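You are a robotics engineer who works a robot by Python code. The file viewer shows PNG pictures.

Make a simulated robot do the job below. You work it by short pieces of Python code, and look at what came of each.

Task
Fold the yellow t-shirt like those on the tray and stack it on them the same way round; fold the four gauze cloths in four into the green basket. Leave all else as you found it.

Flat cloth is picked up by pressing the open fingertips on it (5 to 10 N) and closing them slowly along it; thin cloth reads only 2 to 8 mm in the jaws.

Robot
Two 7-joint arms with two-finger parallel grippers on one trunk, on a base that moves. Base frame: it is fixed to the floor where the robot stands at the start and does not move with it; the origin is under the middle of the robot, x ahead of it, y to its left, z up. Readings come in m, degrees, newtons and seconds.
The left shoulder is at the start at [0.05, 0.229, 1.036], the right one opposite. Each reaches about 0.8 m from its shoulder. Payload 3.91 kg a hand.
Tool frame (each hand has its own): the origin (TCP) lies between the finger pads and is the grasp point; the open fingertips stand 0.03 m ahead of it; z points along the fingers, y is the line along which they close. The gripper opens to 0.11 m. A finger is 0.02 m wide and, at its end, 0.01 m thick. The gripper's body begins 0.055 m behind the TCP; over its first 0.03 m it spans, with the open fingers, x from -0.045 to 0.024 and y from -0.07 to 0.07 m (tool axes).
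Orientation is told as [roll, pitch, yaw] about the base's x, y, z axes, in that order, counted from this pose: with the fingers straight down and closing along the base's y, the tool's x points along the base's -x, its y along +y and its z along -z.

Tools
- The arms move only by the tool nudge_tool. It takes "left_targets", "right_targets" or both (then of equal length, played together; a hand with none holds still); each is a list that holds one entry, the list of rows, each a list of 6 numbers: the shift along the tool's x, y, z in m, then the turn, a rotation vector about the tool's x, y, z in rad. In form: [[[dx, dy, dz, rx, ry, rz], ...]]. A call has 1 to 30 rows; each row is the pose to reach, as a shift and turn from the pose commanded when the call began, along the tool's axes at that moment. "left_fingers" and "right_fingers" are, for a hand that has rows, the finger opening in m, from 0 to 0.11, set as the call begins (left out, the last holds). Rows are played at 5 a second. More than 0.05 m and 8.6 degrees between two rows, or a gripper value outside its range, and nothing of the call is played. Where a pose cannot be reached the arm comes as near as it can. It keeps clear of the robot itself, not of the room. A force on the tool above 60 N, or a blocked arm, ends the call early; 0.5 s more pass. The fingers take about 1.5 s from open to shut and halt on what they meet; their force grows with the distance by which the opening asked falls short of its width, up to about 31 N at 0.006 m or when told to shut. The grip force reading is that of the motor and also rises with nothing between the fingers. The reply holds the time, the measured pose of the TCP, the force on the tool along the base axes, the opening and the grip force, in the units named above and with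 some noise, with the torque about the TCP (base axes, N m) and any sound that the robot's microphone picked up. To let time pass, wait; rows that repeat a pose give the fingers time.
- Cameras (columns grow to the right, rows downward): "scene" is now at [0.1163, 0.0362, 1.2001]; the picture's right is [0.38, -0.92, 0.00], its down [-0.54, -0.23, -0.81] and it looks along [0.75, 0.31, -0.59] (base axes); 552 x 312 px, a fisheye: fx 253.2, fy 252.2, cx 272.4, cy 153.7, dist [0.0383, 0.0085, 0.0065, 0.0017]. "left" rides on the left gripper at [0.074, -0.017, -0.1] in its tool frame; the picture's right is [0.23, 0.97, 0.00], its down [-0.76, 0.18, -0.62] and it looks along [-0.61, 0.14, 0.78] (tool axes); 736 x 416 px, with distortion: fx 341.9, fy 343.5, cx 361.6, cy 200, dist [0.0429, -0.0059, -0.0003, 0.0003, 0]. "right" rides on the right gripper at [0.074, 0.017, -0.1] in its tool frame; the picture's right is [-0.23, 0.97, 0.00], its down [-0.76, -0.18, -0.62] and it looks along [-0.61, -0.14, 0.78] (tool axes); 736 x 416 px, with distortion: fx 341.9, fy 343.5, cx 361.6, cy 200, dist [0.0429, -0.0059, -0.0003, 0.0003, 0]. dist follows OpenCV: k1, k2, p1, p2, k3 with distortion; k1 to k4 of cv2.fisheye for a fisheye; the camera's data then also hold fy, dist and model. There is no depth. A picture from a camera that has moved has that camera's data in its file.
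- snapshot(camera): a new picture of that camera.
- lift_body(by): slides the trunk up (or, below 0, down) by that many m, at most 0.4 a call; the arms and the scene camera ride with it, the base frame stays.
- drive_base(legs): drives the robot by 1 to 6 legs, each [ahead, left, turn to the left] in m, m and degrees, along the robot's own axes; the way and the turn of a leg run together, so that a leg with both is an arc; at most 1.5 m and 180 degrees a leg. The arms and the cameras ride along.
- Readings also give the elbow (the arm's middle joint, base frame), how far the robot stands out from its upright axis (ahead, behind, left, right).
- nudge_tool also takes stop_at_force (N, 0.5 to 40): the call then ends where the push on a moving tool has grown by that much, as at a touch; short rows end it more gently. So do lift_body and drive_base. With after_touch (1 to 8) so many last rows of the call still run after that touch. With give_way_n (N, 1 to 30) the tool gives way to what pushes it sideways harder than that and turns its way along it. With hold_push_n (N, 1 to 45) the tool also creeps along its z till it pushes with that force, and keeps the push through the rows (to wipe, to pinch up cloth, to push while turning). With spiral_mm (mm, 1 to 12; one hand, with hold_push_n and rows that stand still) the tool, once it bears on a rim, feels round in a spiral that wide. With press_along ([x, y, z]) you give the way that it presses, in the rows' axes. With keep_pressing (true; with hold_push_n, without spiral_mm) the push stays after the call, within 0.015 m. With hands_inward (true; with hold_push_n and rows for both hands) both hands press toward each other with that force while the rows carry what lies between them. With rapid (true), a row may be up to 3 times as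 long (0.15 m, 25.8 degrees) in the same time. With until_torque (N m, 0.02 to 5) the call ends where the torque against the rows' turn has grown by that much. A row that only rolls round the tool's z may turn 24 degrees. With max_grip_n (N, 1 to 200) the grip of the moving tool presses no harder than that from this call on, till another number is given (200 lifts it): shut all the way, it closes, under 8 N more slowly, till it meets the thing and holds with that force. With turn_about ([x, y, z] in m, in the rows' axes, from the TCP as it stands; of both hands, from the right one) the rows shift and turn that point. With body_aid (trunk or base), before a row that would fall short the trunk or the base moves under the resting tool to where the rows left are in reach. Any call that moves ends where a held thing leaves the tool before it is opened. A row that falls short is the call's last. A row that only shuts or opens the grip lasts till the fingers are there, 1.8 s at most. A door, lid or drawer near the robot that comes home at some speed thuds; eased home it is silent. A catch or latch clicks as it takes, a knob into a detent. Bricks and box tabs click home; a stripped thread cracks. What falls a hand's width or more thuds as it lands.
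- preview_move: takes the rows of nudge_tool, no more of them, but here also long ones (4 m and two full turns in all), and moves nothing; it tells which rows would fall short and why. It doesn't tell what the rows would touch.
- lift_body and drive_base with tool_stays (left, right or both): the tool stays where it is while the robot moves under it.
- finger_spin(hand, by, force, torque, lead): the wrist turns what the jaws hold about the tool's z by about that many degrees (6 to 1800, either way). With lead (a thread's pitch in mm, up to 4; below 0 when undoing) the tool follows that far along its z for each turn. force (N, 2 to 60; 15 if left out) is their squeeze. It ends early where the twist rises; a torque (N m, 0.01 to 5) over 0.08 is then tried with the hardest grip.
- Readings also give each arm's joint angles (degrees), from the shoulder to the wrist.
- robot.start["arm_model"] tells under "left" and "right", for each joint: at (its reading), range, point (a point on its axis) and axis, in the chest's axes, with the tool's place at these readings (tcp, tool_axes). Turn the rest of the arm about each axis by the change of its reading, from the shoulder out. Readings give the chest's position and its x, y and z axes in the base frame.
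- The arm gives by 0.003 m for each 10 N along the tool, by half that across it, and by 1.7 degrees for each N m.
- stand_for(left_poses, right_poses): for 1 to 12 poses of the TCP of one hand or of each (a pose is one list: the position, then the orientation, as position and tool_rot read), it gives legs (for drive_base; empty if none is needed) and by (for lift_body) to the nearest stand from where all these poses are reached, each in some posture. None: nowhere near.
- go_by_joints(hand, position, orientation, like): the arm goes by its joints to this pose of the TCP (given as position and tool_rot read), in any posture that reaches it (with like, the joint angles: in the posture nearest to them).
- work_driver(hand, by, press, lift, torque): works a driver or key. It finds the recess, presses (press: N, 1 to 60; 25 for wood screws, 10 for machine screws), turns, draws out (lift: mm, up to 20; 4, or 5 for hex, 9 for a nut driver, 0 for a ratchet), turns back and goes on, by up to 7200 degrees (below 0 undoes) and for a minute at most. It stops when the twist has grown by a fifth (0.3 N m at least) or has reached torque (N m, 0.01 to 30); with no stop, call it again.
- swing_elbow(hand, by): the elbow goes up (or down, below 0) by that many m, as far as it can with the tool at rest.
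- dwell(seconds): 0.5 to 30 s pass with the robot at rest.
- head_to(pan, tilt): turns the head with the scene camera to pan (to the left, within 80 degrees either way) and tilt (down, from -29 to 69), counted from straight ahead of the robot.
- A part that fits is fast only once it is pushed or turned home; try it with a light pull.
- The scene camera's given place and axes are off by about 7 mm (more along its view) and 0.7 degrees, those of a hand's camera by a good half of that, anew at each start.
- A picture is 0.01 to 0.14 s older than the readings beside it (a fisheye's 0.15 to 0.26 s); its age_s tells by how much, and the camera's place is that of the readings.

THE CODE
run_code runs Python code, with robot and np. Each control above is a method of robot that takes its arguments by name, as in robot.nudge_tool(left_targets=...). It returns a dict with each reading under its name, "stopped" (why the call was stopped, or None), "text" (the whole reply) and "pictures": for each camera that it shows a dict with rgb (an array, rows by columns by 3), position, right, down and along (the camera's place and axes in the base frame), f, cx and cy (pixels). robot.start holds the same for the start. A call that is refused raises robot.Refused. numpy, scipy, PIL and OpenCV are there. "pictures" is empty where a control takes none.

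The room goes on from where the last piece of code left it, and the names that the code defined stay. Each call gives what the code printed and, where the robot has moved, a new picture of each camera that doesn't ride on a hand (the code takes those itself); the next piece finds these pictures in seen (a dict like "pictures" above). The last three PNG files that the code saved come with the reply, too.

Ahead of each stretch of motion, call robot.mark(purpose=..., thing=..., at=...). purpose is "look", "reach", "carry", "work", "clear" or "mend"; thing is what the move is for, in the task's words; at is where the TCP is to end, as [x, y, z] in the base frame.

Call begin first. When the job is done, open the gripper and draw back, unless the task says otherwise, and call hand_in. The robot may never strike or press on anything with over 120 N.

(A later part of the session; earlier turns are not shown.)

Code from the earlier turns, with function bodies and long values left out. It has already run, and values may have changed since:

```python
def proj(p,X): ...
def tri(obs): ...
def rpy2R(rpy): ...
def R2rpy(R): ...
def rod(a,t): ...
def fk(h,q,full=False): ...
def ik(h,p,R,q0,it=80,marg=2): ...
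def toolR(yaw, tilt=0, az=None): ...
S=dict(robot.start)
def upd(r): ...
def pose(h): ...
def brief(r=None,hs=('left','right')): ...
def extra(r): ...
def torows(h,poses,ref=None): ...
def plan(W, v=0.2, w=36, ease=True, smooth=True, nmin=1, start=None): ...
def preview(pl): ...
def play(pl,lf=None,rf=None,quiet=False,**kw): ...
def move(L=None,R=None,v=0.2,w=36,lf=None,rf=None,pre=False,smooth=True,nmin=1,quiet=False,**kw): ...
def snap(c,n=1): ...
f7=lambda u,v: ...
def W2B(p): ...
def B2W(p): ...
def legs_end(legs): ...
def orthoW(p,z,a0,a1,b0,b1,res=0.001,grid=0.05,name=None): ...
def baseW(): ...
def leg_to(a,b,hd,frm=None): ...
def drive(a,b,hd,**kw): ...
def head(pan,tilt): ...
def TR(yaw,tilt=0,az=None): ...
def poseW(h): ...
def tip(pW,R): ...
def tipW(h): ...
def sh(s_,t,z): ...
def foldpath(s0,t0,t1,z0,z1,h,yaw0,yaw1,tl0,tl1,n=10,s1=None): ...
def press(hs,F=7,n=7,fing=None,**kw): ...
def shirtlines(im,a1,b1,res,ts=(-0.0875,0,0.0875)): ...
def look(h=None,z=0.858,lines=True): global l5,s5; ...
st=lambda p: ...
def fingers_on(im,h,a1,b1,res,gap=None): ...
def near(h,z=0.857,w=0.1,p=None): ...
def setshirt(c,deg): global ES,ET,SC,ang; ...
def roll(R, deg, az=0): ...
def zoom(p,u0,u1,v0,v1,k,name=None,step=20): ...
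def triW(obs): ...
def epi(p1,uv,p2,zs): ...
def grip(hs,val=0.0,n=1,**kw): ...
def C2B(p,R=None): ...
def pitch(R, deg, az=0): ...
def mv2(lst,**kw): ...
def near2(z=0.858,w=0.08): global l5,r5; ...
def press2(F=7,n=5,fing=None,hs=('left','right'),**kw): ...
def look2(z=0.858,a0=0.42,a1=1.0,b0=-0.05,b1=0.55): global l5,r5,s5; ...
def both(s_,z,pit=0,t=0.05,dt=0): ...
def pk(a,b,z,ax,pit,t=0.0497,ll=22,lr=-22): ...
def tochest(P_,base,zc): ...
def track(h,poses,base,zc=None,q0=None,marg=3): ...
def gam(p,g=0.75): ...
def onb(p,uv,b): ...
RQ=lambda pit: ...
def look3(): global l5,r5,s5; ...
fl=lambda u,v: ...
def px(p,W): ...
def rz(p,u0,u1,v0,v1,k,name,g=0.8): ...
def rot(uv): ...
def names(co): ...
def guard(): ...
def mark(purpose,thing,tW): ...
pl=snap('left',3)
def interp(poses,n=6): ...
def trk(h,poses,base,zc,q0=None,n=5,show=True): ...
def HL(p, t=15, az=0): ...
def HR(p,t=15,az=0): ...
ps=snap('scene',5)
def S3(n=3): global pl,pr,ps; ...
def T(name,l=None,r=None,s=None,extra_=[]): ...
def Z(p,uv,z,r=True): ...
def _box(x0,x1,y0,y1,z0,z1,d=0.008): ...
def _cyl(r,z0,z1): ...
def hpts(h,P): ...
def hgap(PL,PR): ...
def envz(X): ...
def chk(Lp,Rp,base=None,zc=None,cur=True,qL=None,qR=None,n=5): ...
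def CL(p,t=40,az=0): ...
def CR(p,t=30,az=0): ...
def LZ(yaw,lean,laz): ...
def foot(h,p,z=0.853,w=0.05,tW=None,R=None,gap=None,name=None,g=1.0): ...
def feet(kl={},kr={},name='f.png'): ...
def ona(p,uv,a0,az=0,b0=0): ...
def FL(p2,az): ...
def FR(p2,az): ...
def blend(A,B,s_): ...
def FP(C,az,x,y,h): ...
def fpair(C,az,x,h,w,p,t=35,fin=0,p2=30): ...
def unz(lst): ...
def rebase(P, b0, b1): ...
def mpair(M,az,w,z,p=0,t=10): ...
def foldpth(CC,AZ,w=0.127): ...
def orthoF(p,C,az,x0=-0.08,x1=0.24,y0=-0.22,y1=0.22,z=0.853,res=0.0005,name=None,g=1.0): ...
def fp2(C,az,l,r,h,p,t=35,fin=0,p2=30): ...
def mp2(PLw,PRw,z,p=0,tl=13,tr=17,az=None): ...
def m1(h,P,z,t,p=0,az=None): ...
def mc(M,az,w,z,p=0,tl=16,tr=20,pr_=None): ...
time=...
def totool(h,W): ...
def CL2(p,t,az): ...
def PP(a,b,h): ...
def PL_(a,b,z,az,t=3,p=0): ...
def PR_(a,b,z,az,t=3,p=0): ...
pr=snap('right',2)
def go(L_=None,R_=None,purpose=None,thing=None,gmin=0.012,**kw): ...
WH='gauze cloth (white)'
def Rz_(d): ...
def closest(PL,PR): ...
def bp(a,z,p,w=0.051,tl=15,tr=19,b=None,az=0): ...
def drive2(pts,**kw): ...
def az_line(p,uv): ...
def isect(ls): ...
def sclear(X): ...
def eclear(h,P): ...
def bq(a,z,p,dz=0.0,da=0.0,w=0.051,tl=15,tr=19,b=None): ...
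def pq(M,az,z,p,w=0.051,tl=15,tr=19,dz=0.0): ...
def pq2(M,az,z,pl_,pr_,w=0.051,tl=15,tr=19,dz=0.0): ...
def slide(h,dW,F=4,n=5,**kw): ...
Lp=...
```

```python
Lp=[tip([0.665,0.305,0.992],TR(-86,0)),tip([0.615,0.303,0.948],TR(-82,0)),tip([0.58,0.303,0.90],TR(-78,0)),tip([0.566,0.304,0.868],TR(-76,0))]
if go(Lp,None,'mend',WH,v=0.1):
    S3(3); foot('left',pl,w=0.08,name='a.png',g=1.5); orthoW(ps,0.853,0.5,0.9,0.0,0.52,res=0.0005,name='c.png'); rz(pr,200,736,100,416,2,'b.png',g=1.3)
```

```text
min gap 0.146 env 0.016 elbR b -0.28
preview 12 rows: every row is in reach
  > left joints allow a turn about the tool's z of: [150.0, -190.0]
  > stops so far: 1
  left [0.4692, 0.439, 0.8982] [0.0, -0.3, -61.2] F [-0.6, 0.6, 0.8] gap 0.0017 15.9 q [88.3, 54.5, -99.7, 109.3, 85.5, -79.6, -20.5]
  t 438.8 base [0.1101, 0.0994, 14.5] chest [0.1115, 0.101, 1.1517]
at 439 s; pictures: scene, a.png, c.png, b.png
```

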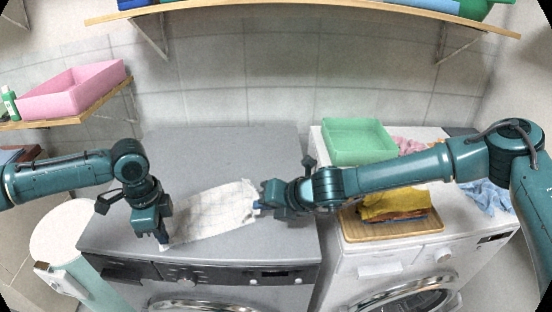

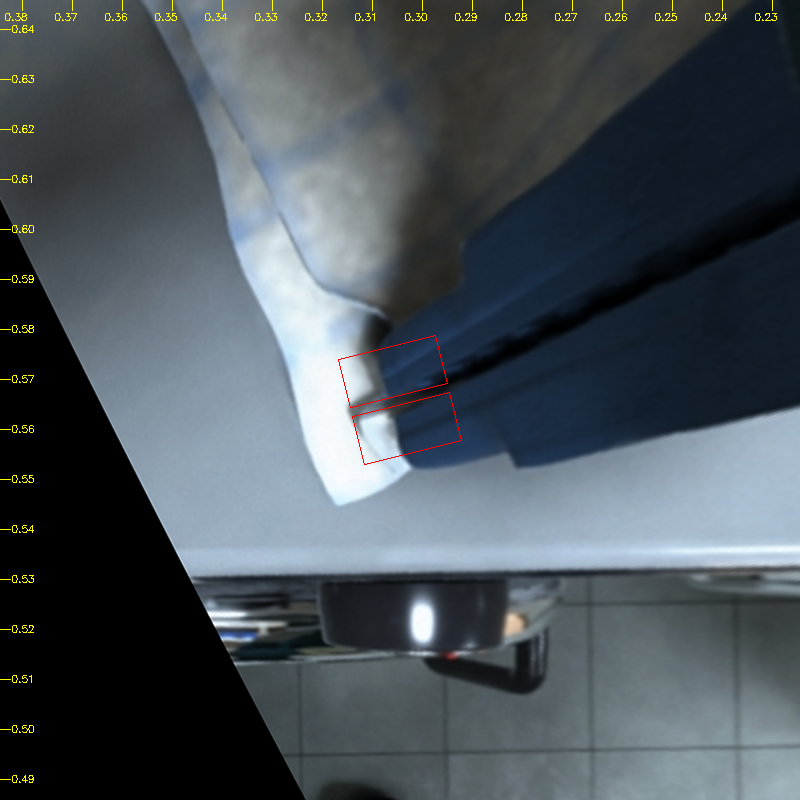

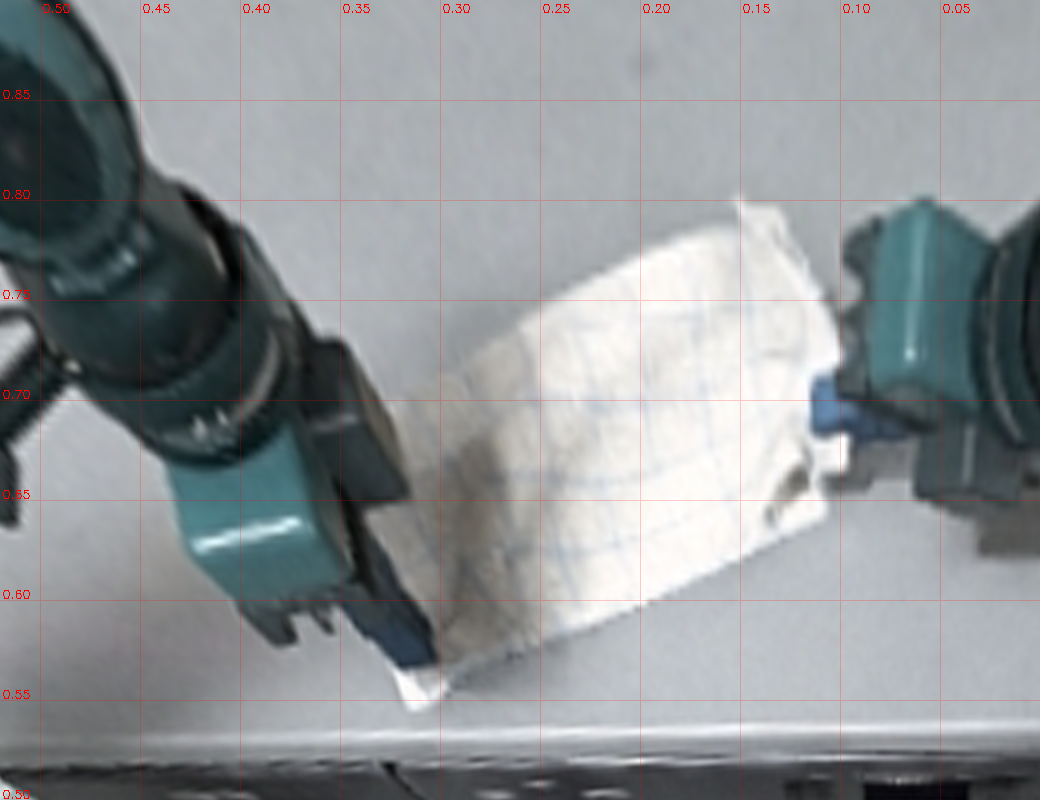

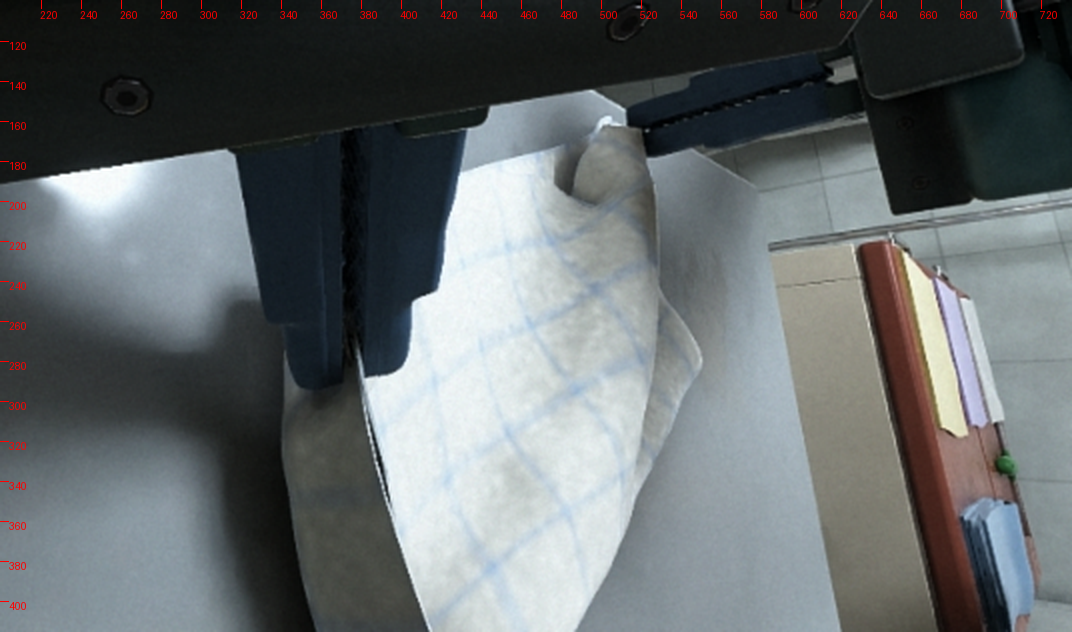

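```python
go([tip([0.566,0.306,0.857],TR(-76,0))],None,'mend',WH,v=0.06)
press('left',5,3,keep_pressing=True)
tr_=tipW('right'); d=tr_[:2]-tipW('left')[:2]; print(np.linalg.norm(d)); d/=np.linalg.norm(d)
RRc=pose('right')[1]
go(None,[tip([*(tr_[:2]+0.034*d),0.872],RRc)],'mend',WH,v=0.025,stop_at_force=2.5)
print(tipW('right'),np.linalg.norm(tipW('right')[:2]-tipW('left')[:2])); brief()
S3(3); foot('left',pl,w=0.08,name='a.png',g=1.5); orthoW(ps,0.853,0.5,0.9,0.0,0.52,res=0.0005,name='c.png'); rz(pr,200,736,100,416,2,'b.png',g=1.3)
```

```text
min gap 0.148 env 0.016 elbR b -0.28
preview 1 rows: every row is in reach
  > left joints allow a turn about the tool's z of: [150.0, -190.0]
  > stops so far: 1
  left [0.469, 0.4405, 0.8885] [0.2, 0.2, -61.3] F [-0.8, 0.4, 2.5] gap 0.0017 15.7 q [87.3, 54.2, -100.2, 108.8, 84.2, -78.9, -20.5]
  t 439.5 base [0.1101, 0.0994, 14.5] chest [0.1113, 0.1008, 1.1518]
  > left_mean force: [-1.02, 0.84, 3.56]
  > left_still pressing with: 5
  > right_mean force: [0.52, 0.03, -0.63]
  > left joints allow a turn about the tool's z of: [150.0, -190.0]
  > stops so far: 1
  left tip [0.5658 0.3063 0.8578] F [-1.1, 1.0, 4.0] gap 0.0017 15.4 t 440.2
0.22622982837064454
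min gap 0.154 env 0.014 elbR b -0.28
preview 8 rows: every row is in reach
  > left_still pressing with: 5
  > right joints allow a turn about the tool's z of: [150.0, -310.0]
  > stops so far: 1
  > stopped in row 8 (right hand): the force on the tool changed by as much as was asked; the commanded pose now lies on the row's line, as far along as the tool got
STOPPED: stopped in row 8 (right hand): the force on the tool changed by as much as was asked; the commanded pose now lies on the row's line, as far along as the tool got
  right [0.6303, 0.2248, 0.8921] [-43.0, 26.2, -173.5] F [-0.4, 1.1, -0.8] gap 0.0029 12.7 q [97.6, 26.5, -125.8, 96.0, -125.3, 11.2, 99.4]
  t 442.5 base [0.1101, 0.0994, 14.5] chest [0.1114, 0.1008, 1.1517]
[0.6794 0.0752 0.8724] 0.2562731491874661
  left [0.4695, 0.4397, 0.887] [0.3, 0.0, -61.3] F [0.3, -0.2, 3.8] gap 0.0017 15.6 q [87.1, 54.1, -100.2, 108.7, 84.0, -78.6, -20.4]
  right [0.6303, 0.2248, 0.8921] [-43.0, 26.2, -173.5] F [-0.4, 1.1, -0.8] gap 0.0029 12.7 q [97.6, 26.5, -125.8, 96.0, -125.3, 11.2, 99.4]
  t 442.5 base [0.1101, 0.0994, 14.5] chest [0.1114, 0.1008, 1.1517]
at 443 s; pictures: scene, a.png, c.png, b.png
```

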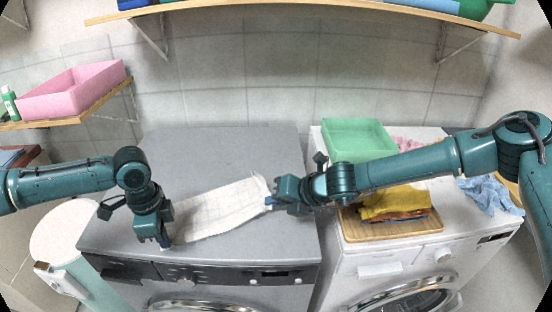

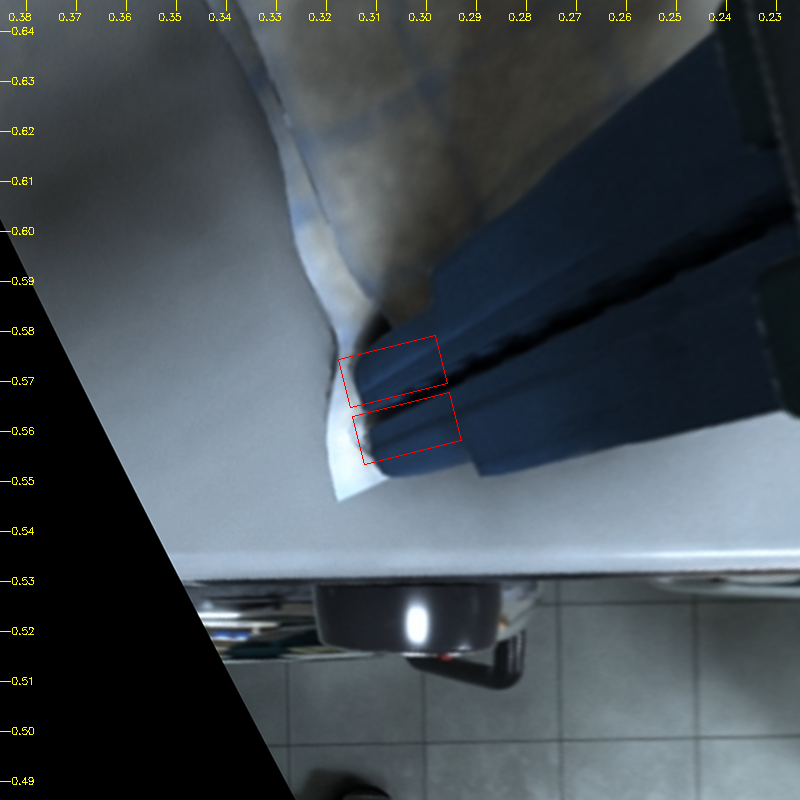

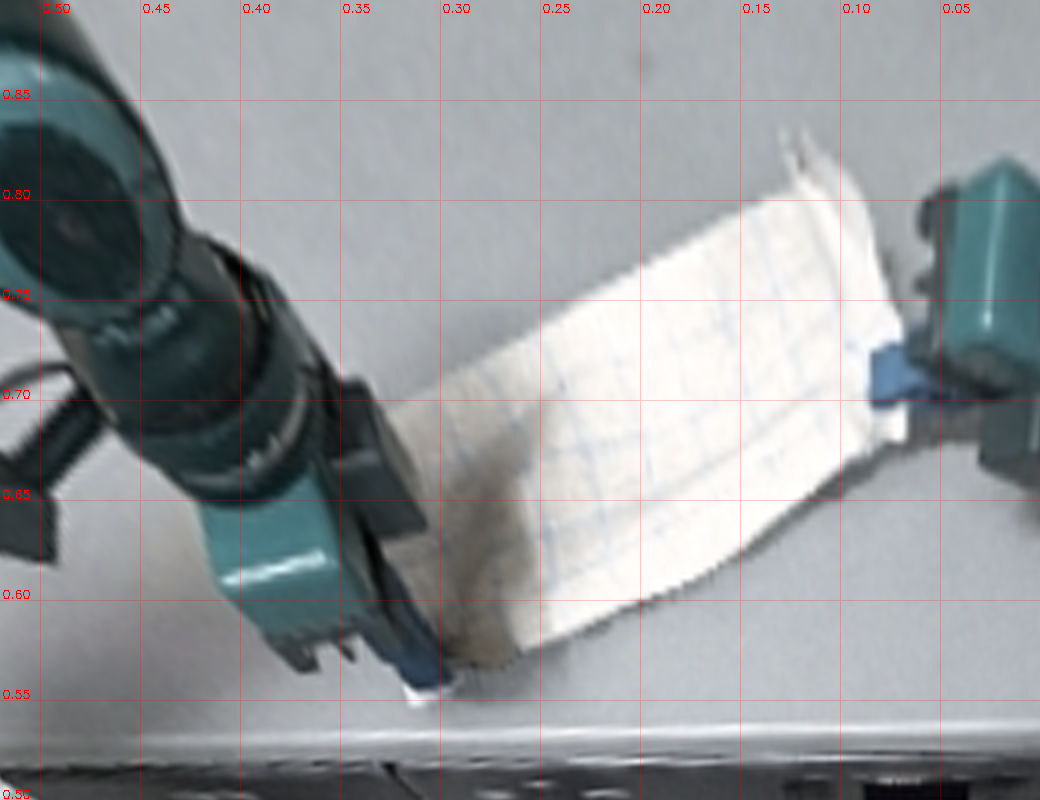

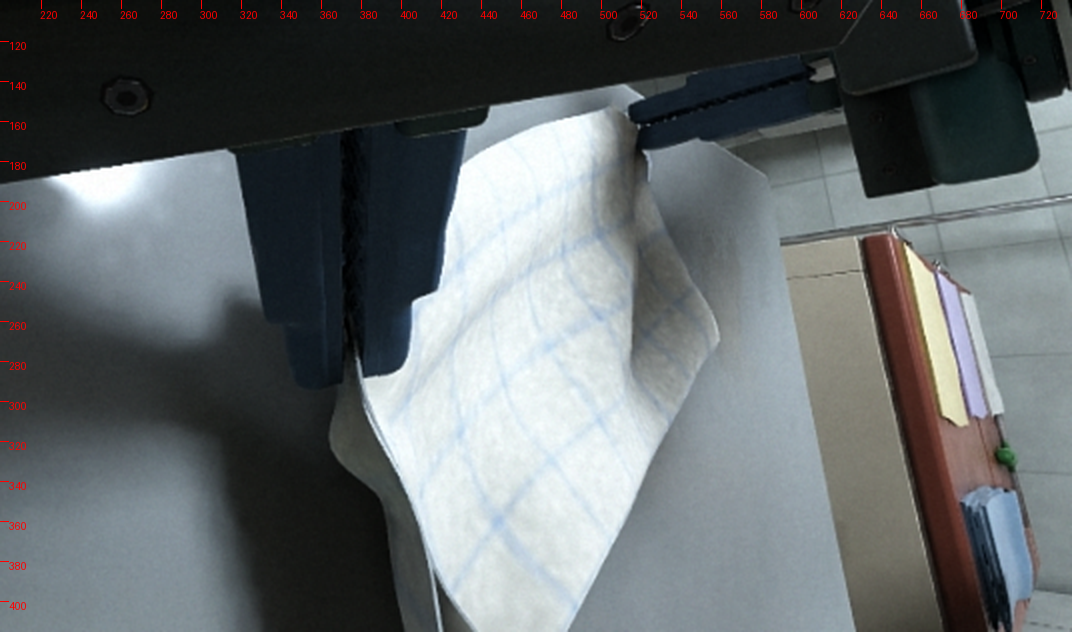

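```python
azs=-64
Rl_=LZ(azs-90,14,-12)
L1=[tip([0.565,0.306,0.864],TR(-76,0)),tip([0.558,0.306,0.867],TR(-76,0)),tip([0.55,0.305,0.875],TR(-76,0))]
L2=[tip([0.552,0.302,0.90],TR(-78,0)),tip([0.68,0.22,0.95],LZ(-120,7,-12)),tip([0.785,0.125,0.925],Rl_)]
chk(L1+L2,[pose('right')]*6)
if go(L1,None,'mend',WH,v=0.02,lf=0.02):
    S3(2); foot('left',pl,w=0.08,name='b.png',g=1.5)
    if go(L2,None,'reach',WH,v=0.16,w=42,lf=0.03):
        S3(4); rz(pl,150,736,100,416,3,'a.png',g=1.3)
        orthoW(ps,0.853,0.5,0.9,0.0,0.52,res=0.0005,name='c.png')
```

```text
0 L 0.000 [87, 54, -100, 108, 84, -79, -21] R 0.000 [98, 26, -126, 96, -125, 11, 99] elbR b -0.28 z 1.18 elbL z 1.14 gap 0.178 env 0.091 0.014
1 L 0.000 [88, 54, -100, 109, 85, -79, -21] R 0.000 [98, 26, -126, 96, -125, 11, 99] elbR b -0.28 z 1.18 elbL z 1.14 gap 0.178 env 0.092 0.014
2 L 0.000 [88, 55, -100, 110, 85, -80, -20] R 0.000 [98, 26, -126, 96, -125, 11, 99] elbR b -0.28 z 1.18 elbL z 1.14 gap 0.180 env 0.099 0.014
3 L 0.000 [89, 56, -99, 113, 85, -81, -19] R 0.000 [98, 26, -126, 96, -125, 11, 99] elbR b -0.28 z 1.18 elbL z 1.14 gap 0.181 env 0.103 0.014
4 L 0.000 [92, 56, -98, 113, 88, -84, -21] R 0.000 [98, 26, -126, 96, -125, 11, 99] elbR b -0.28 z 1.18 elbL z 1.15 gap 0.182 env 0.114 0.014
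5 L 0.000 [95, 33, -94, 85, 90, -84, -68] R 0.000 [98, 26, -126, 96, -125, 11, 99] elbR b -0.28 z 1.18 elbL z 1.16 gap 0.110 env 0.143 0.014
6 L 0.000 [90, 8, -94, 48, 86, -75, -112] R 0.000 [98, 26, -126, 96, -125, 11, 99] elbR b -0.28 z 1.18 elbL z 1.15 gap 0.066 env 0.135 0.014
min gap 0.178 env 0.014 elbR b -0.28
preview 8 rows: every row is in reach
  > left joints allow a turn about the tool's z of: [150.0, -190.0]
  > stops so far: 1
  left [0.4534, 0.4367, 0.9033] [-0.2, 0.1, -61.3] F [-0.6, 0.6, 0.8] gap 0.0197 0.1 q [88.5, 56.5, -99.2, 113.0, 85.2, -80.9, -18.8]
  t 444.4 base [0.1101, 0.0994, 14.5] chest [0.1114, 0.101, 1.1517]
min gap 0.066 env 0.014 elbR b -0.28
preview 12 rows: every row is in reach
  > left joints allow a turn about the tool's z of: [60.0, -280.0]
  > stops so far: 1
  left [0.7202, 0.3198, 0.9527] [8.2, 10.8, -138.5] F [-0.7, 0.5, 0.7] gap 0.0299 0.0 q [90.5, 7.3, -94.0, 48.1, 86.0, -75.8, -112.0]
  t 447.3 base [0.1101, 0.0994, 14.5] chest [0.1115, 0.1008, 1.1485]
at 447 s; pictures: scene, b.png, a.png, c.png
```

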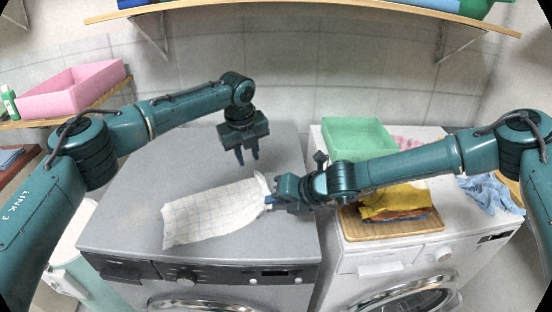

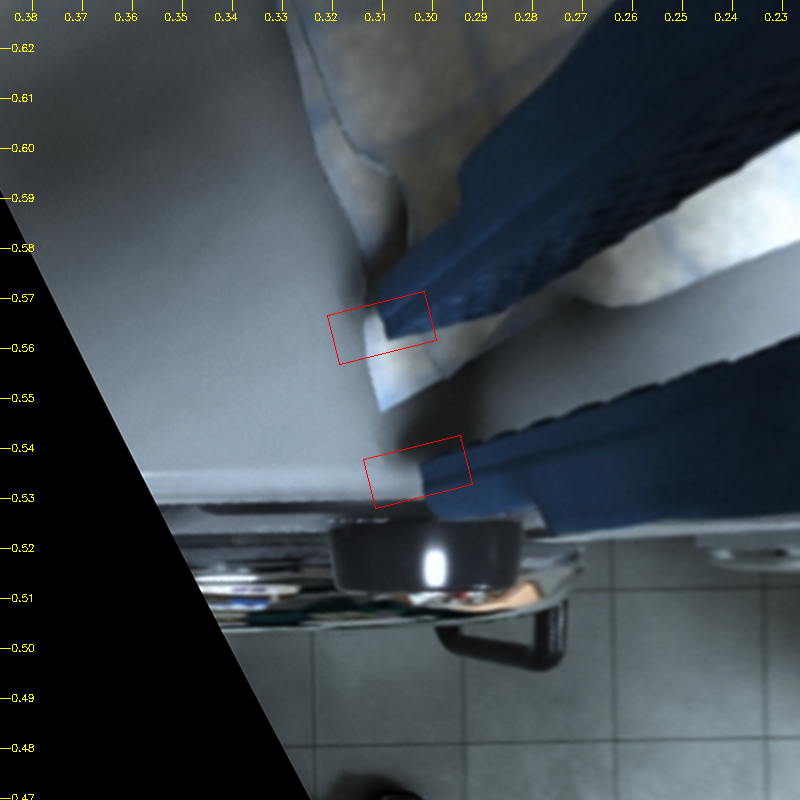

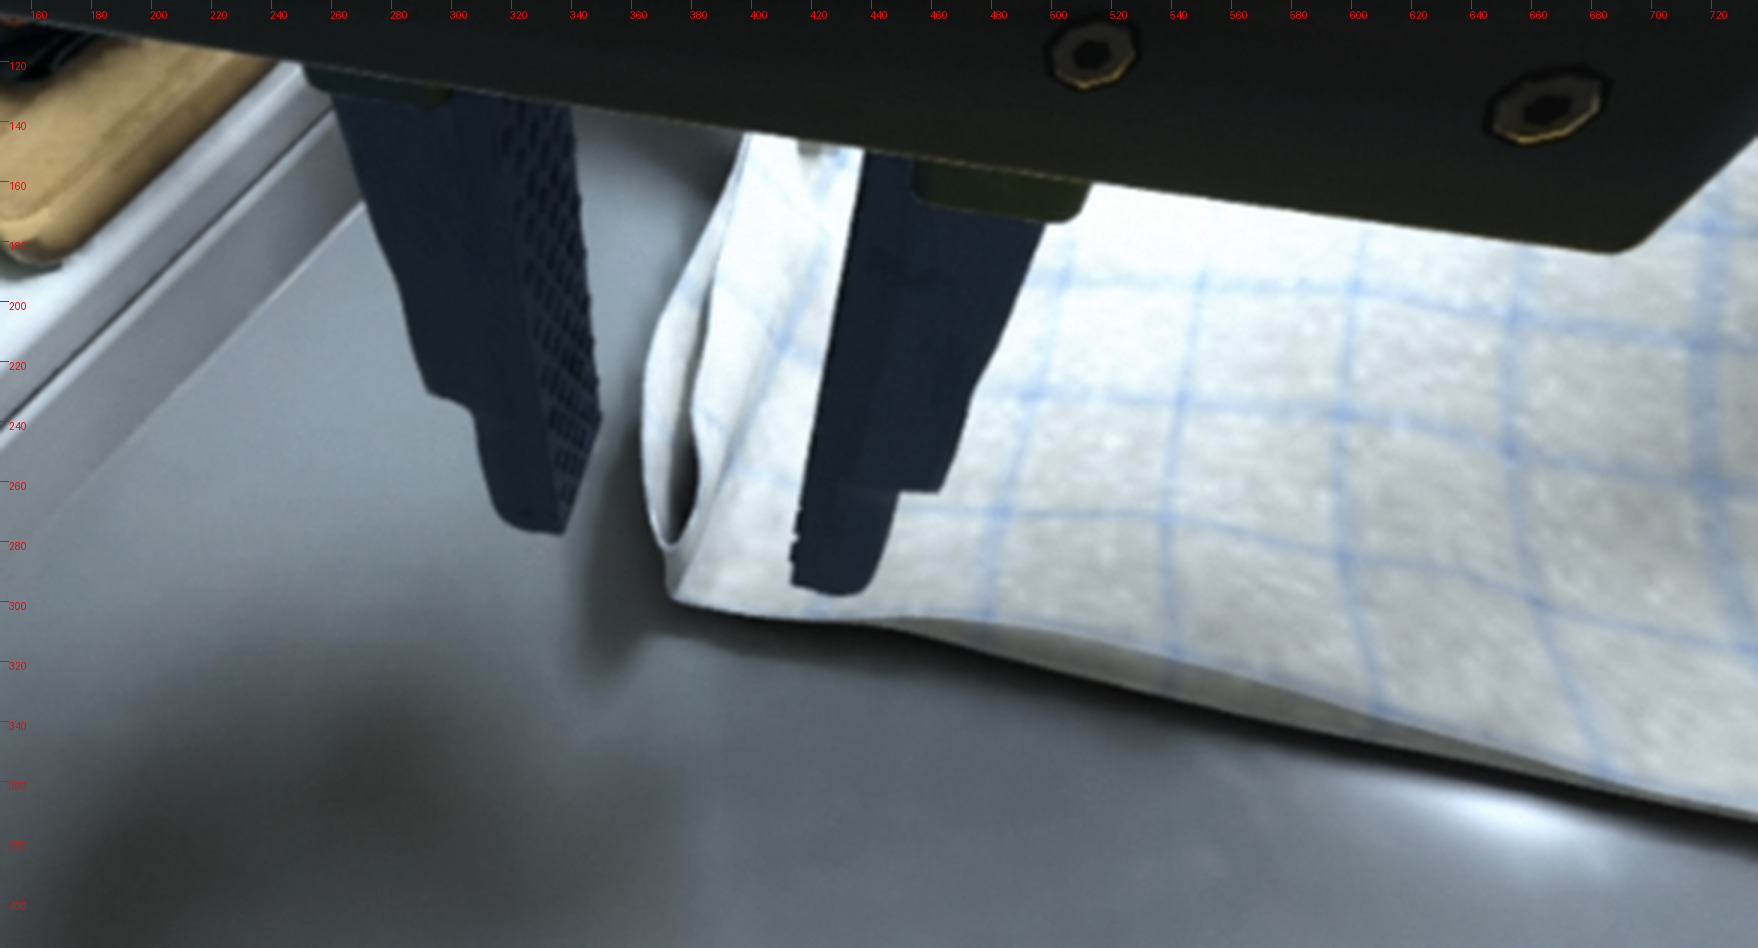

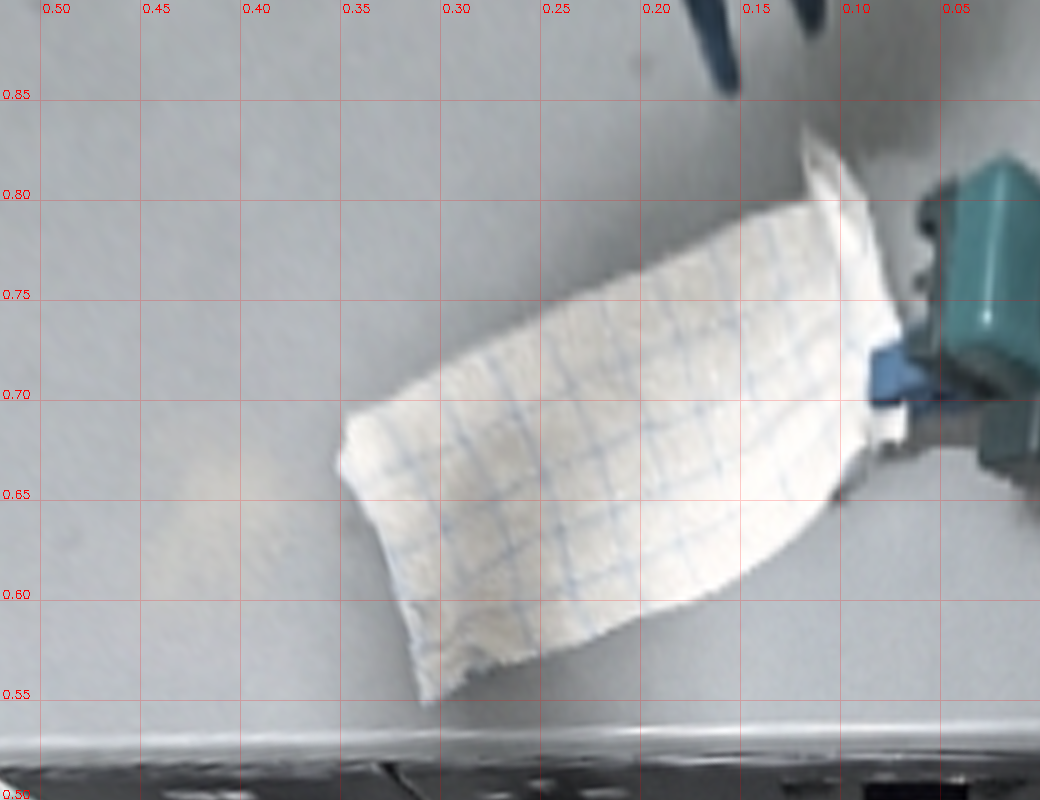

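```python
def o2s(a,b,z=0.853): return np.ravel(proj(ps,W2B(np.array([a,b,z]))[None]))
print(o2s(0.838,0.118),o2s(0.80,0.117))
X1=T('tab top',l=(373,282),s=o2s(0.837,0.118))
X2=T('tab foot',l=(374,300),s=o2s(0.80,0.117))
for uv in ((364,240),(381,240),(385,190),(397,150)):
    print(uv,[np.round(Z(pl,uv,z),3) for z in (0.875,0.89)])
print(totool('left',X1),tipW('left'))
zoom(ps,230,290,140,215,12,'c.png',step=5)
```

```text
[253.9953 168.6126] [253.6674 176.9863]
tab top [0.7861 0.1154 0.8925] [0.0019, 0.0019]
tab foot [0.789  0.1151 0.8629] [0.001, 0.001]
(364, 240) [array([0.765, 0.09 , 0.875]), array([0.769, 0.097, 0.89 ])]
(381, 240) [array([0.759, 0.099, 0.875]), array([0.764, 0.105, 0.89 ])]
(385, 190) [array([0.729, 0.079, 0.875]), array([0.736, 0.087, 0.89 ])]
(397, 150) [array([0.698, 0.066, 0.875]), array([0.707, 0.075, 0.89 ])]
[-0.0085  0.0038  0.0609] [0.7849 0.1239 0.9235]
at 447 s; pictures: c.png
```

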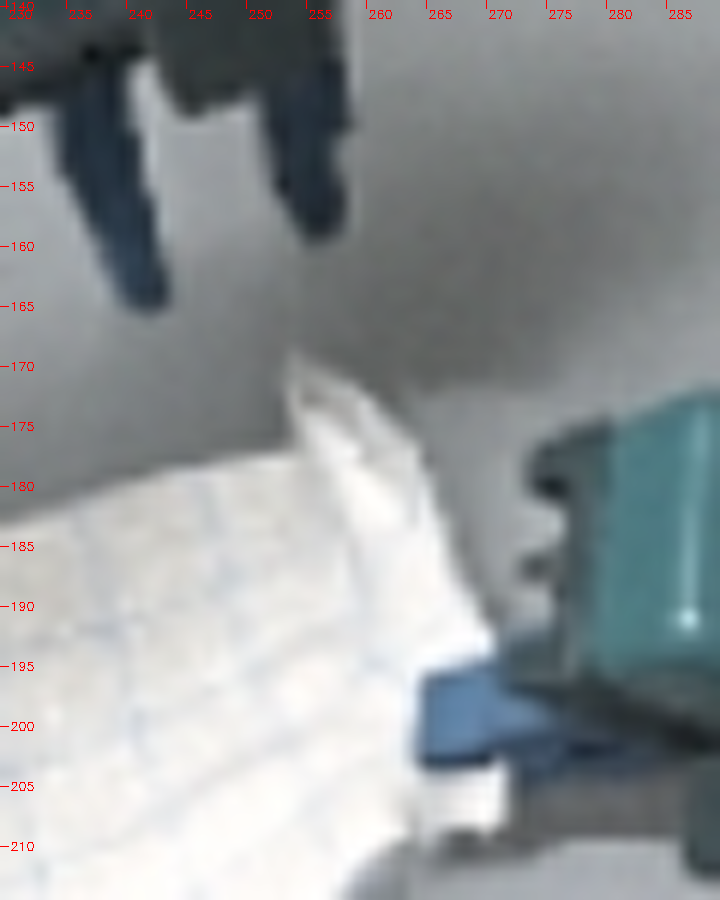

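```python
Rl_=LZ(-150,14,-12)
if go([tip([0.773,0.110,0.905],Rl_),tip([0.7765,0.1085,0.874],Rl_)],None,'reach',WH,v=0.07):
    S3(2); rz(pl,250,550,140,380,4,'b.png',g=1.3)
    grip('left',0.0,1,max_grip_n=12)
    S3(2); rz(pl,250,550,140,380,4,'a.png',g=1.3)
```

```text
min gap 0.046 env 0.014 elbR b -0.28
preview 6 rows: every row is in reach
  > left joints allow a turn about the tool's z of: [60.0, -280.0]
  > stops so far: 1
  left [0.7163, 0.3042, 0.9029] [9.5, 10.3, -134.3] F [-0.6, 0.6, 0.6] gap 0.0299 0.1 q [86.2, 6.1, -96.7, 48.8, 84.2, -70.3, -105.0]
  t 448.9 base [0.1101, 0.0994, 14.5] chest [0.1115, 0.1009, 1.1503]
  left tip [0.7774 0.1086 0.8737] F [-0.6, 0.6, 0.7] gap 0.0023 12.8 t 451.0
at 451 s; pictures: scene, b.png, a.png
```

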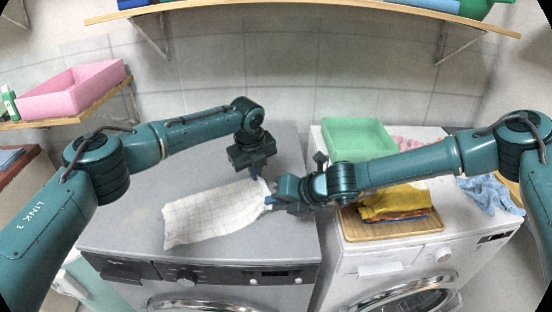

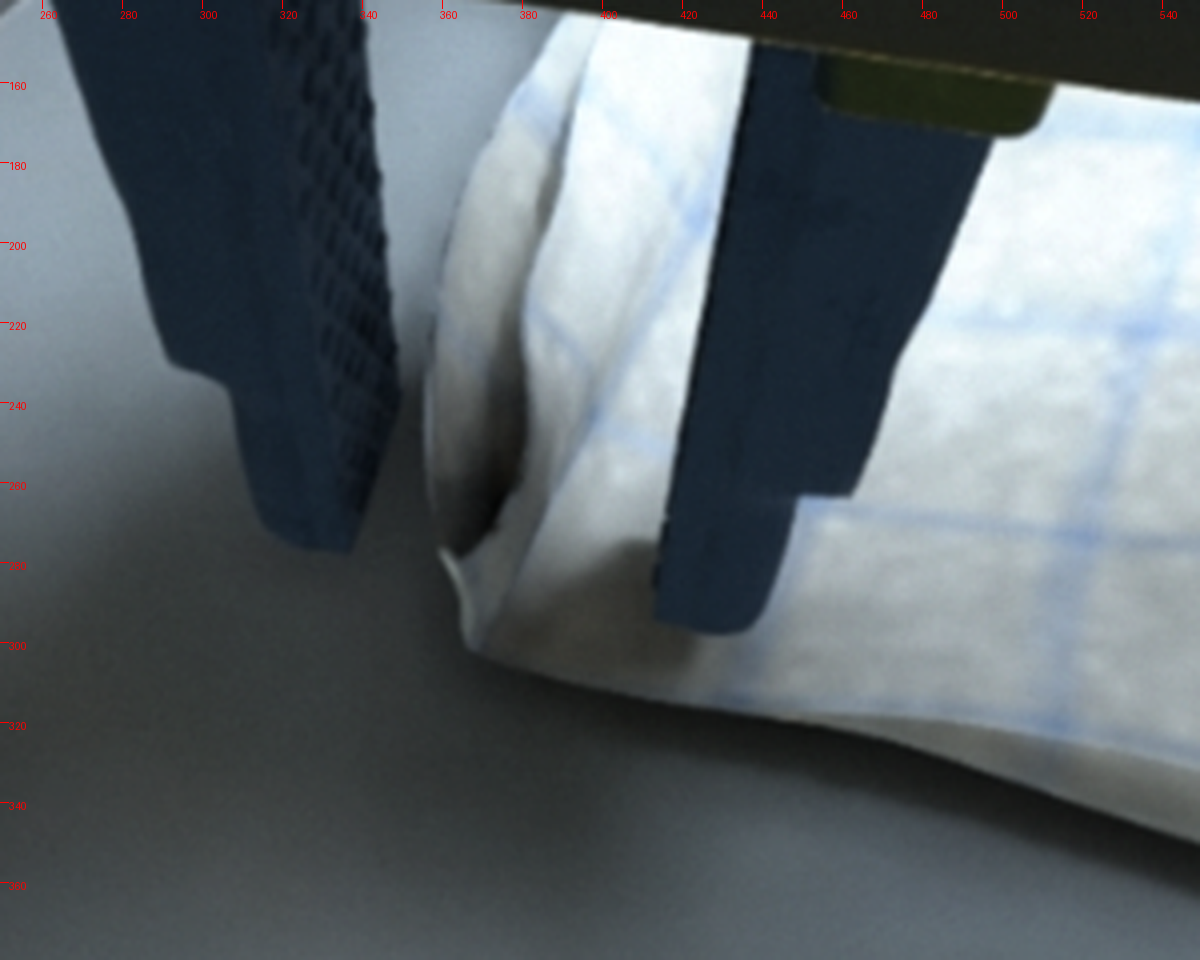

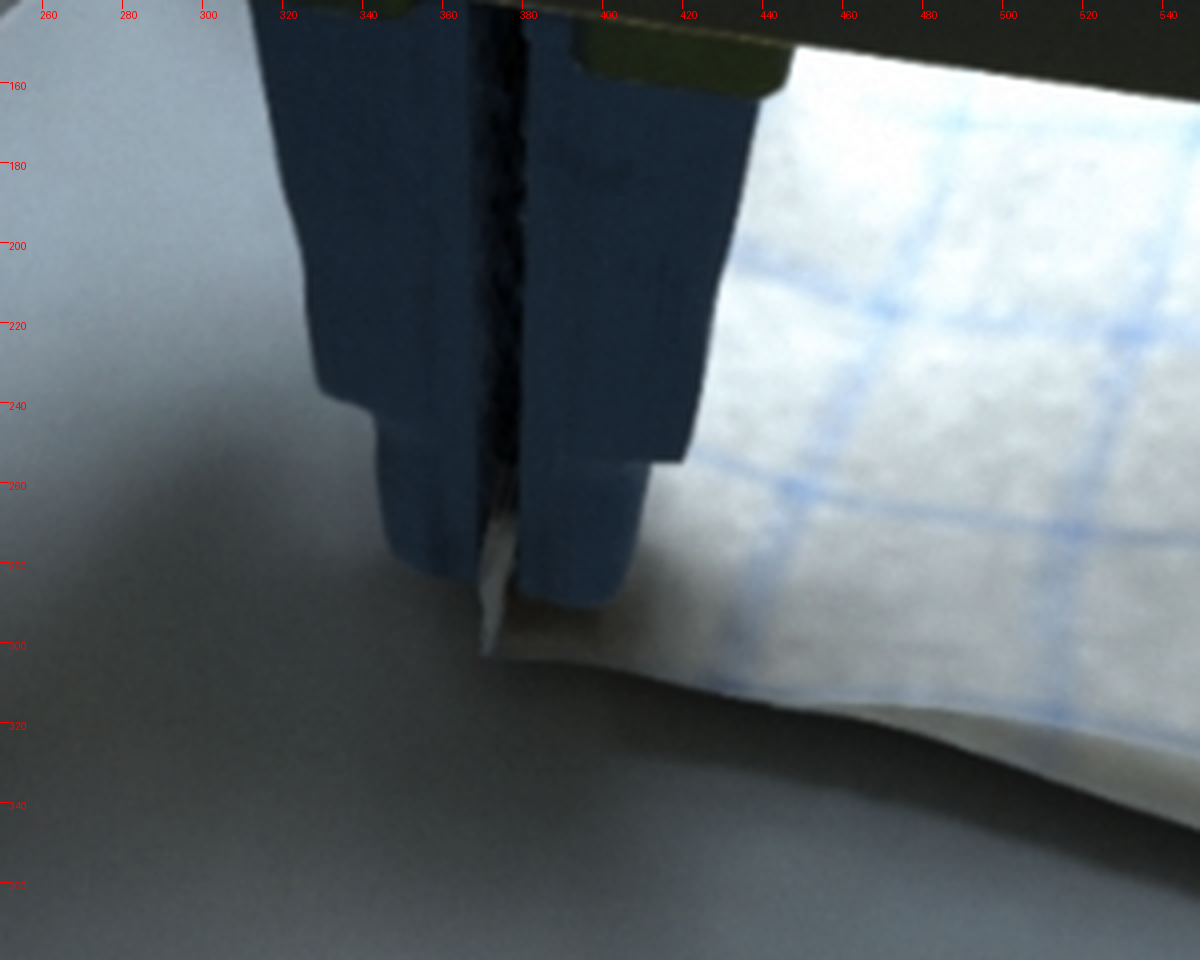

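```python
w_=0.053
up=[pq2([0.71,0.135],-68,0.935,5,-35,w=w_,tl=-5,tr=34),pq2([0.675,0.205],-66,1.04,0,-28,w=w_,tl=-2,tr=31),pq2([0.655,0.25],-62,1.135,0,-18,w=w_,tl=2,tr=28),pq2([0.68,0.19],-32,1.205,22,14,w=w_,tl=9,tr=23),pq2([0.705,0.074],0,1.245,48,48,w=w_,tl=15,tr=19)]
Lu,Ru=unz(up); chk(Lu,Ru)
if go(Lu,Ru,'carry',WH,v=0.17,w=40):
    time.sleep(0.6);S3(4)
    zoom(ps,200,380,0,200,5,'c.png',step=10); rz(pr,200,736,100,416,2,'b.png',g=1.0); rz(pl,200,736,100,416,2,'a.png',g=1.0)
```

```text
0 L 0.000 [86, 6, -97, 48, 84, -70, -106] R 0.000 [98, 26, -126, 96, -125, 11, 99] elbR b -0.28 z 1.18 elbL z 1.13 gap 0.046 env 0.086 0.014
1 L 0.000 [92, 12, -93, 52, 91, -82, -118] R 0.000 [120, 10, -144, 98, -109, -4, 102] elbR b -0.28 z 1.20 elbL z 1.13 gap 0.041 env 0.100 0.028
2 L 0.000 [102, 22, -91, 60, 96, -98, -118] R 0.006 [141, -6, -144, 96, -157, -14, 169] elbR b -0.19 z 1.31 elbL z 1.17 gap 0.031 env 0.090 0.105
3 L 0.000 [111, 24, -89, 53, 101, -110, -121] R 0.046 [156, -14, -144, 90, -153, -29, 169] elbR b -0.11 z 1.39 elbL z 1.22 gap 0.031 env 0.057 0.181
4 L 0.000 [114, 32, -81, 64, 107, -96, -86] R 0.124 [167, -13, -144, 92, -161, -34, 142] elbR b -0.08 z 1.42 elbL z 1.26 gap 0.032 env 0.067 0.169
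5 L 0.000 [120, 31, -86, 93, 81, -73, -29] R 0.149 [150, 22, -129, 92, -64, 39, -37] elbR b -0.26 z 1.40 elbL z 1.26 gap 0.035 env 0.108 0.152
min gap 0.031 env 0.014 elbR b -0.28
preview 22 rows: left hand would fall short: row 22 (row 22: the arm would meet the other arm; short by 0.006 m and 1.0 degrees; another posture of the arm reaches the last pose; with body_aid the robot looks for a place from which the rows are in reach)
NOT MOVED
0 L 0.000 [86, 6, -97, 48, 84, -70, -106] R 0.000 [98, 26, -126, 96, -125, 11, 99] elbR b -0.28 z 1.18 elbL z 1.13 gap 0.046 env 0.086 0.014
1 L 0.000 [92, 12, -93, 52, 91, -82, -118] R 0.000 [120, 10, -144, 98, -109, -4, 102] elbR b -0.28 z 1.20 elbL z 1.13 gap 0.041 env 0.100 0.028
2 L 0.000 [102, 22, -91, 60, 96, -98, -118] R 0.006 [141, -6, -144, 96, -157, -14, 169] elbR b -0.19 z 1.31 elbL z 1.17 gap 0.031 env 0.090 0.105
3 L 0.000 [111, 24, -89, 53, 101, -110, -121] R 0.046 [156, -14, -144, 90, -153, -29, 169] elbR b -0.11 z 1.39 elbL z 1.22 gap 0.031 env 0.057 0.181
4 L 0.000 [114, 32, -81, 64, 107, -96, -86] R 0.124 [167, -13, -144, 92, -161, -34, 142] elbR b -0.08 z 1.42 elbL z 1.26 gap 0.032 env 0.067 0.169
5 L 0.000 [120, 31, -86, 93, 81, -73, -29] R 0.149 [150, 22, -129, 92, -64, 39, -37] elbR b -0.26 z 1.40 elbL z 1.26 gap 0.035 env 0.108 0.152
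at 451 s; pictures: scene
```

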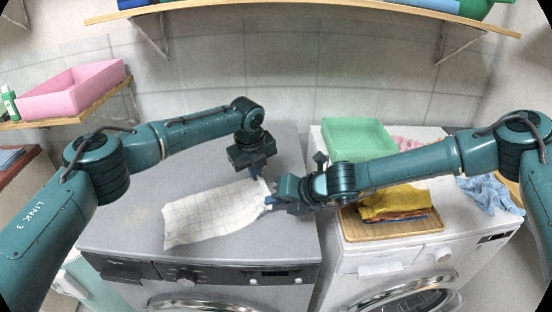

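```python
up=[pq2([0.71,0.135],-68,0.935,6,-22,w=w_,tl=-4,tr=32),pq2([0.675,0.205],-66,1.04,2,-14,w=w_,tl=-1,tr=30),pq2([0.655,0.25],-62,1.135,3,-8,w=w_,tl=3,tr=28),pq2([0.69,0.19],-32,1.205,24,18,w=w_,tl=10,tr=24),pq2([0.745,0.074],0,1.242,50,50,w=w_,tl=17,tr=21)]
Lu,Ru=unz(up); chk(Lu,Ru)
if go(Lu,Ru,'carry',WH,v=0.17,w=40):
    time.sleep(0.6);S3(4)
    zoom(ps,200,380,0,200,5,'c.png',step=10); rz(pr,200,736,100,416,2,'b.png',g=1.0); rz(pl,200,736,100,416,2,'a.png',g=1.0)
```

```text
0 L 0.000 [86, 6, -97, 48, 84, -70, -106] R 0.000 [98, 26, -126, 96, -125, 11, 99] elbR b -0.28 z 1.18 elbL z 1.13 gap 0.046 env 0.086 0.014
1 L 0.000 [91, 13, -93, 51, 92, -82, -119] R 0.000 [121, 8, -138, 97, -81, 13, 70] elbR b -0.27 z 1.21 elbL z 1.13 gap 0.029 env 0.100 0.032
2 L 0.000 [102, 23, -90, 60, 97, -97, -118] R 0.000 [129, 2, -122, 92, -67, 36, 61] elbR b -0.19 z 1.31 elbL z 1.17 gap 0.029 env 0.089 0.126
3 L 0.000 [110, 26, -87, 54, 103, -109, -121] R 0.000 [133, -4, -111, 77, -57, 56, 48] elbR b -0.15 z 1.34 elbL z 1.22 gap 0.031 env 0.059 0.190
4 L 0.000 [113, 32, -80, 62, 107, -94, -88] R 0.000 [134, 2, -108, 69, -63, 71, 2] elbR b -0.15 z 1.36 elbL z 1.25 gap 0.034 env 0.067 0.166
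5 L 0.000 [117, 30, -86, 86, 80, -67, -35] R 0.000 [132, 27, -110, 85, -82, 48, -37] elbR b -0.29 z 1.34 elbL z 1.26 gap 0.041 env 0.094 0.113
min gap 0.029 env 0.014 elbR b -0.29
preview 21 rows: every row is in reach
  > left joints allow a turn about the tool's z of: [130.0, -210.0]
  > right joints allow a turn about the tool's z of: [210.0, -130.0]
  > stops so far: 1
  left [0.6619, 0.3147, 1.2609] [51.5, -11.6, -88.7] F [1.0, -3.8, 0.7] gap 0.0023 12.8 q [115.2, 30.1, -83.8, 87.6, 78.6, -68.0, -34.1]
  right [0.6958, 0.1945, 1.2604] [52.0, 13.3, -58.5] F [-1.0, 4.8, -0.2] gap 0.0026 12.6 q [127.8, 28.7, -102.9, 86.3, -86.9, 52.7, -36.2]
  t 455.8 base [0.1101, 0.0995, 14.5] chest [0.1114, 0.1011, 1.1517]
at 457 s; pictures: scene, c.png, b.png, a.png
```

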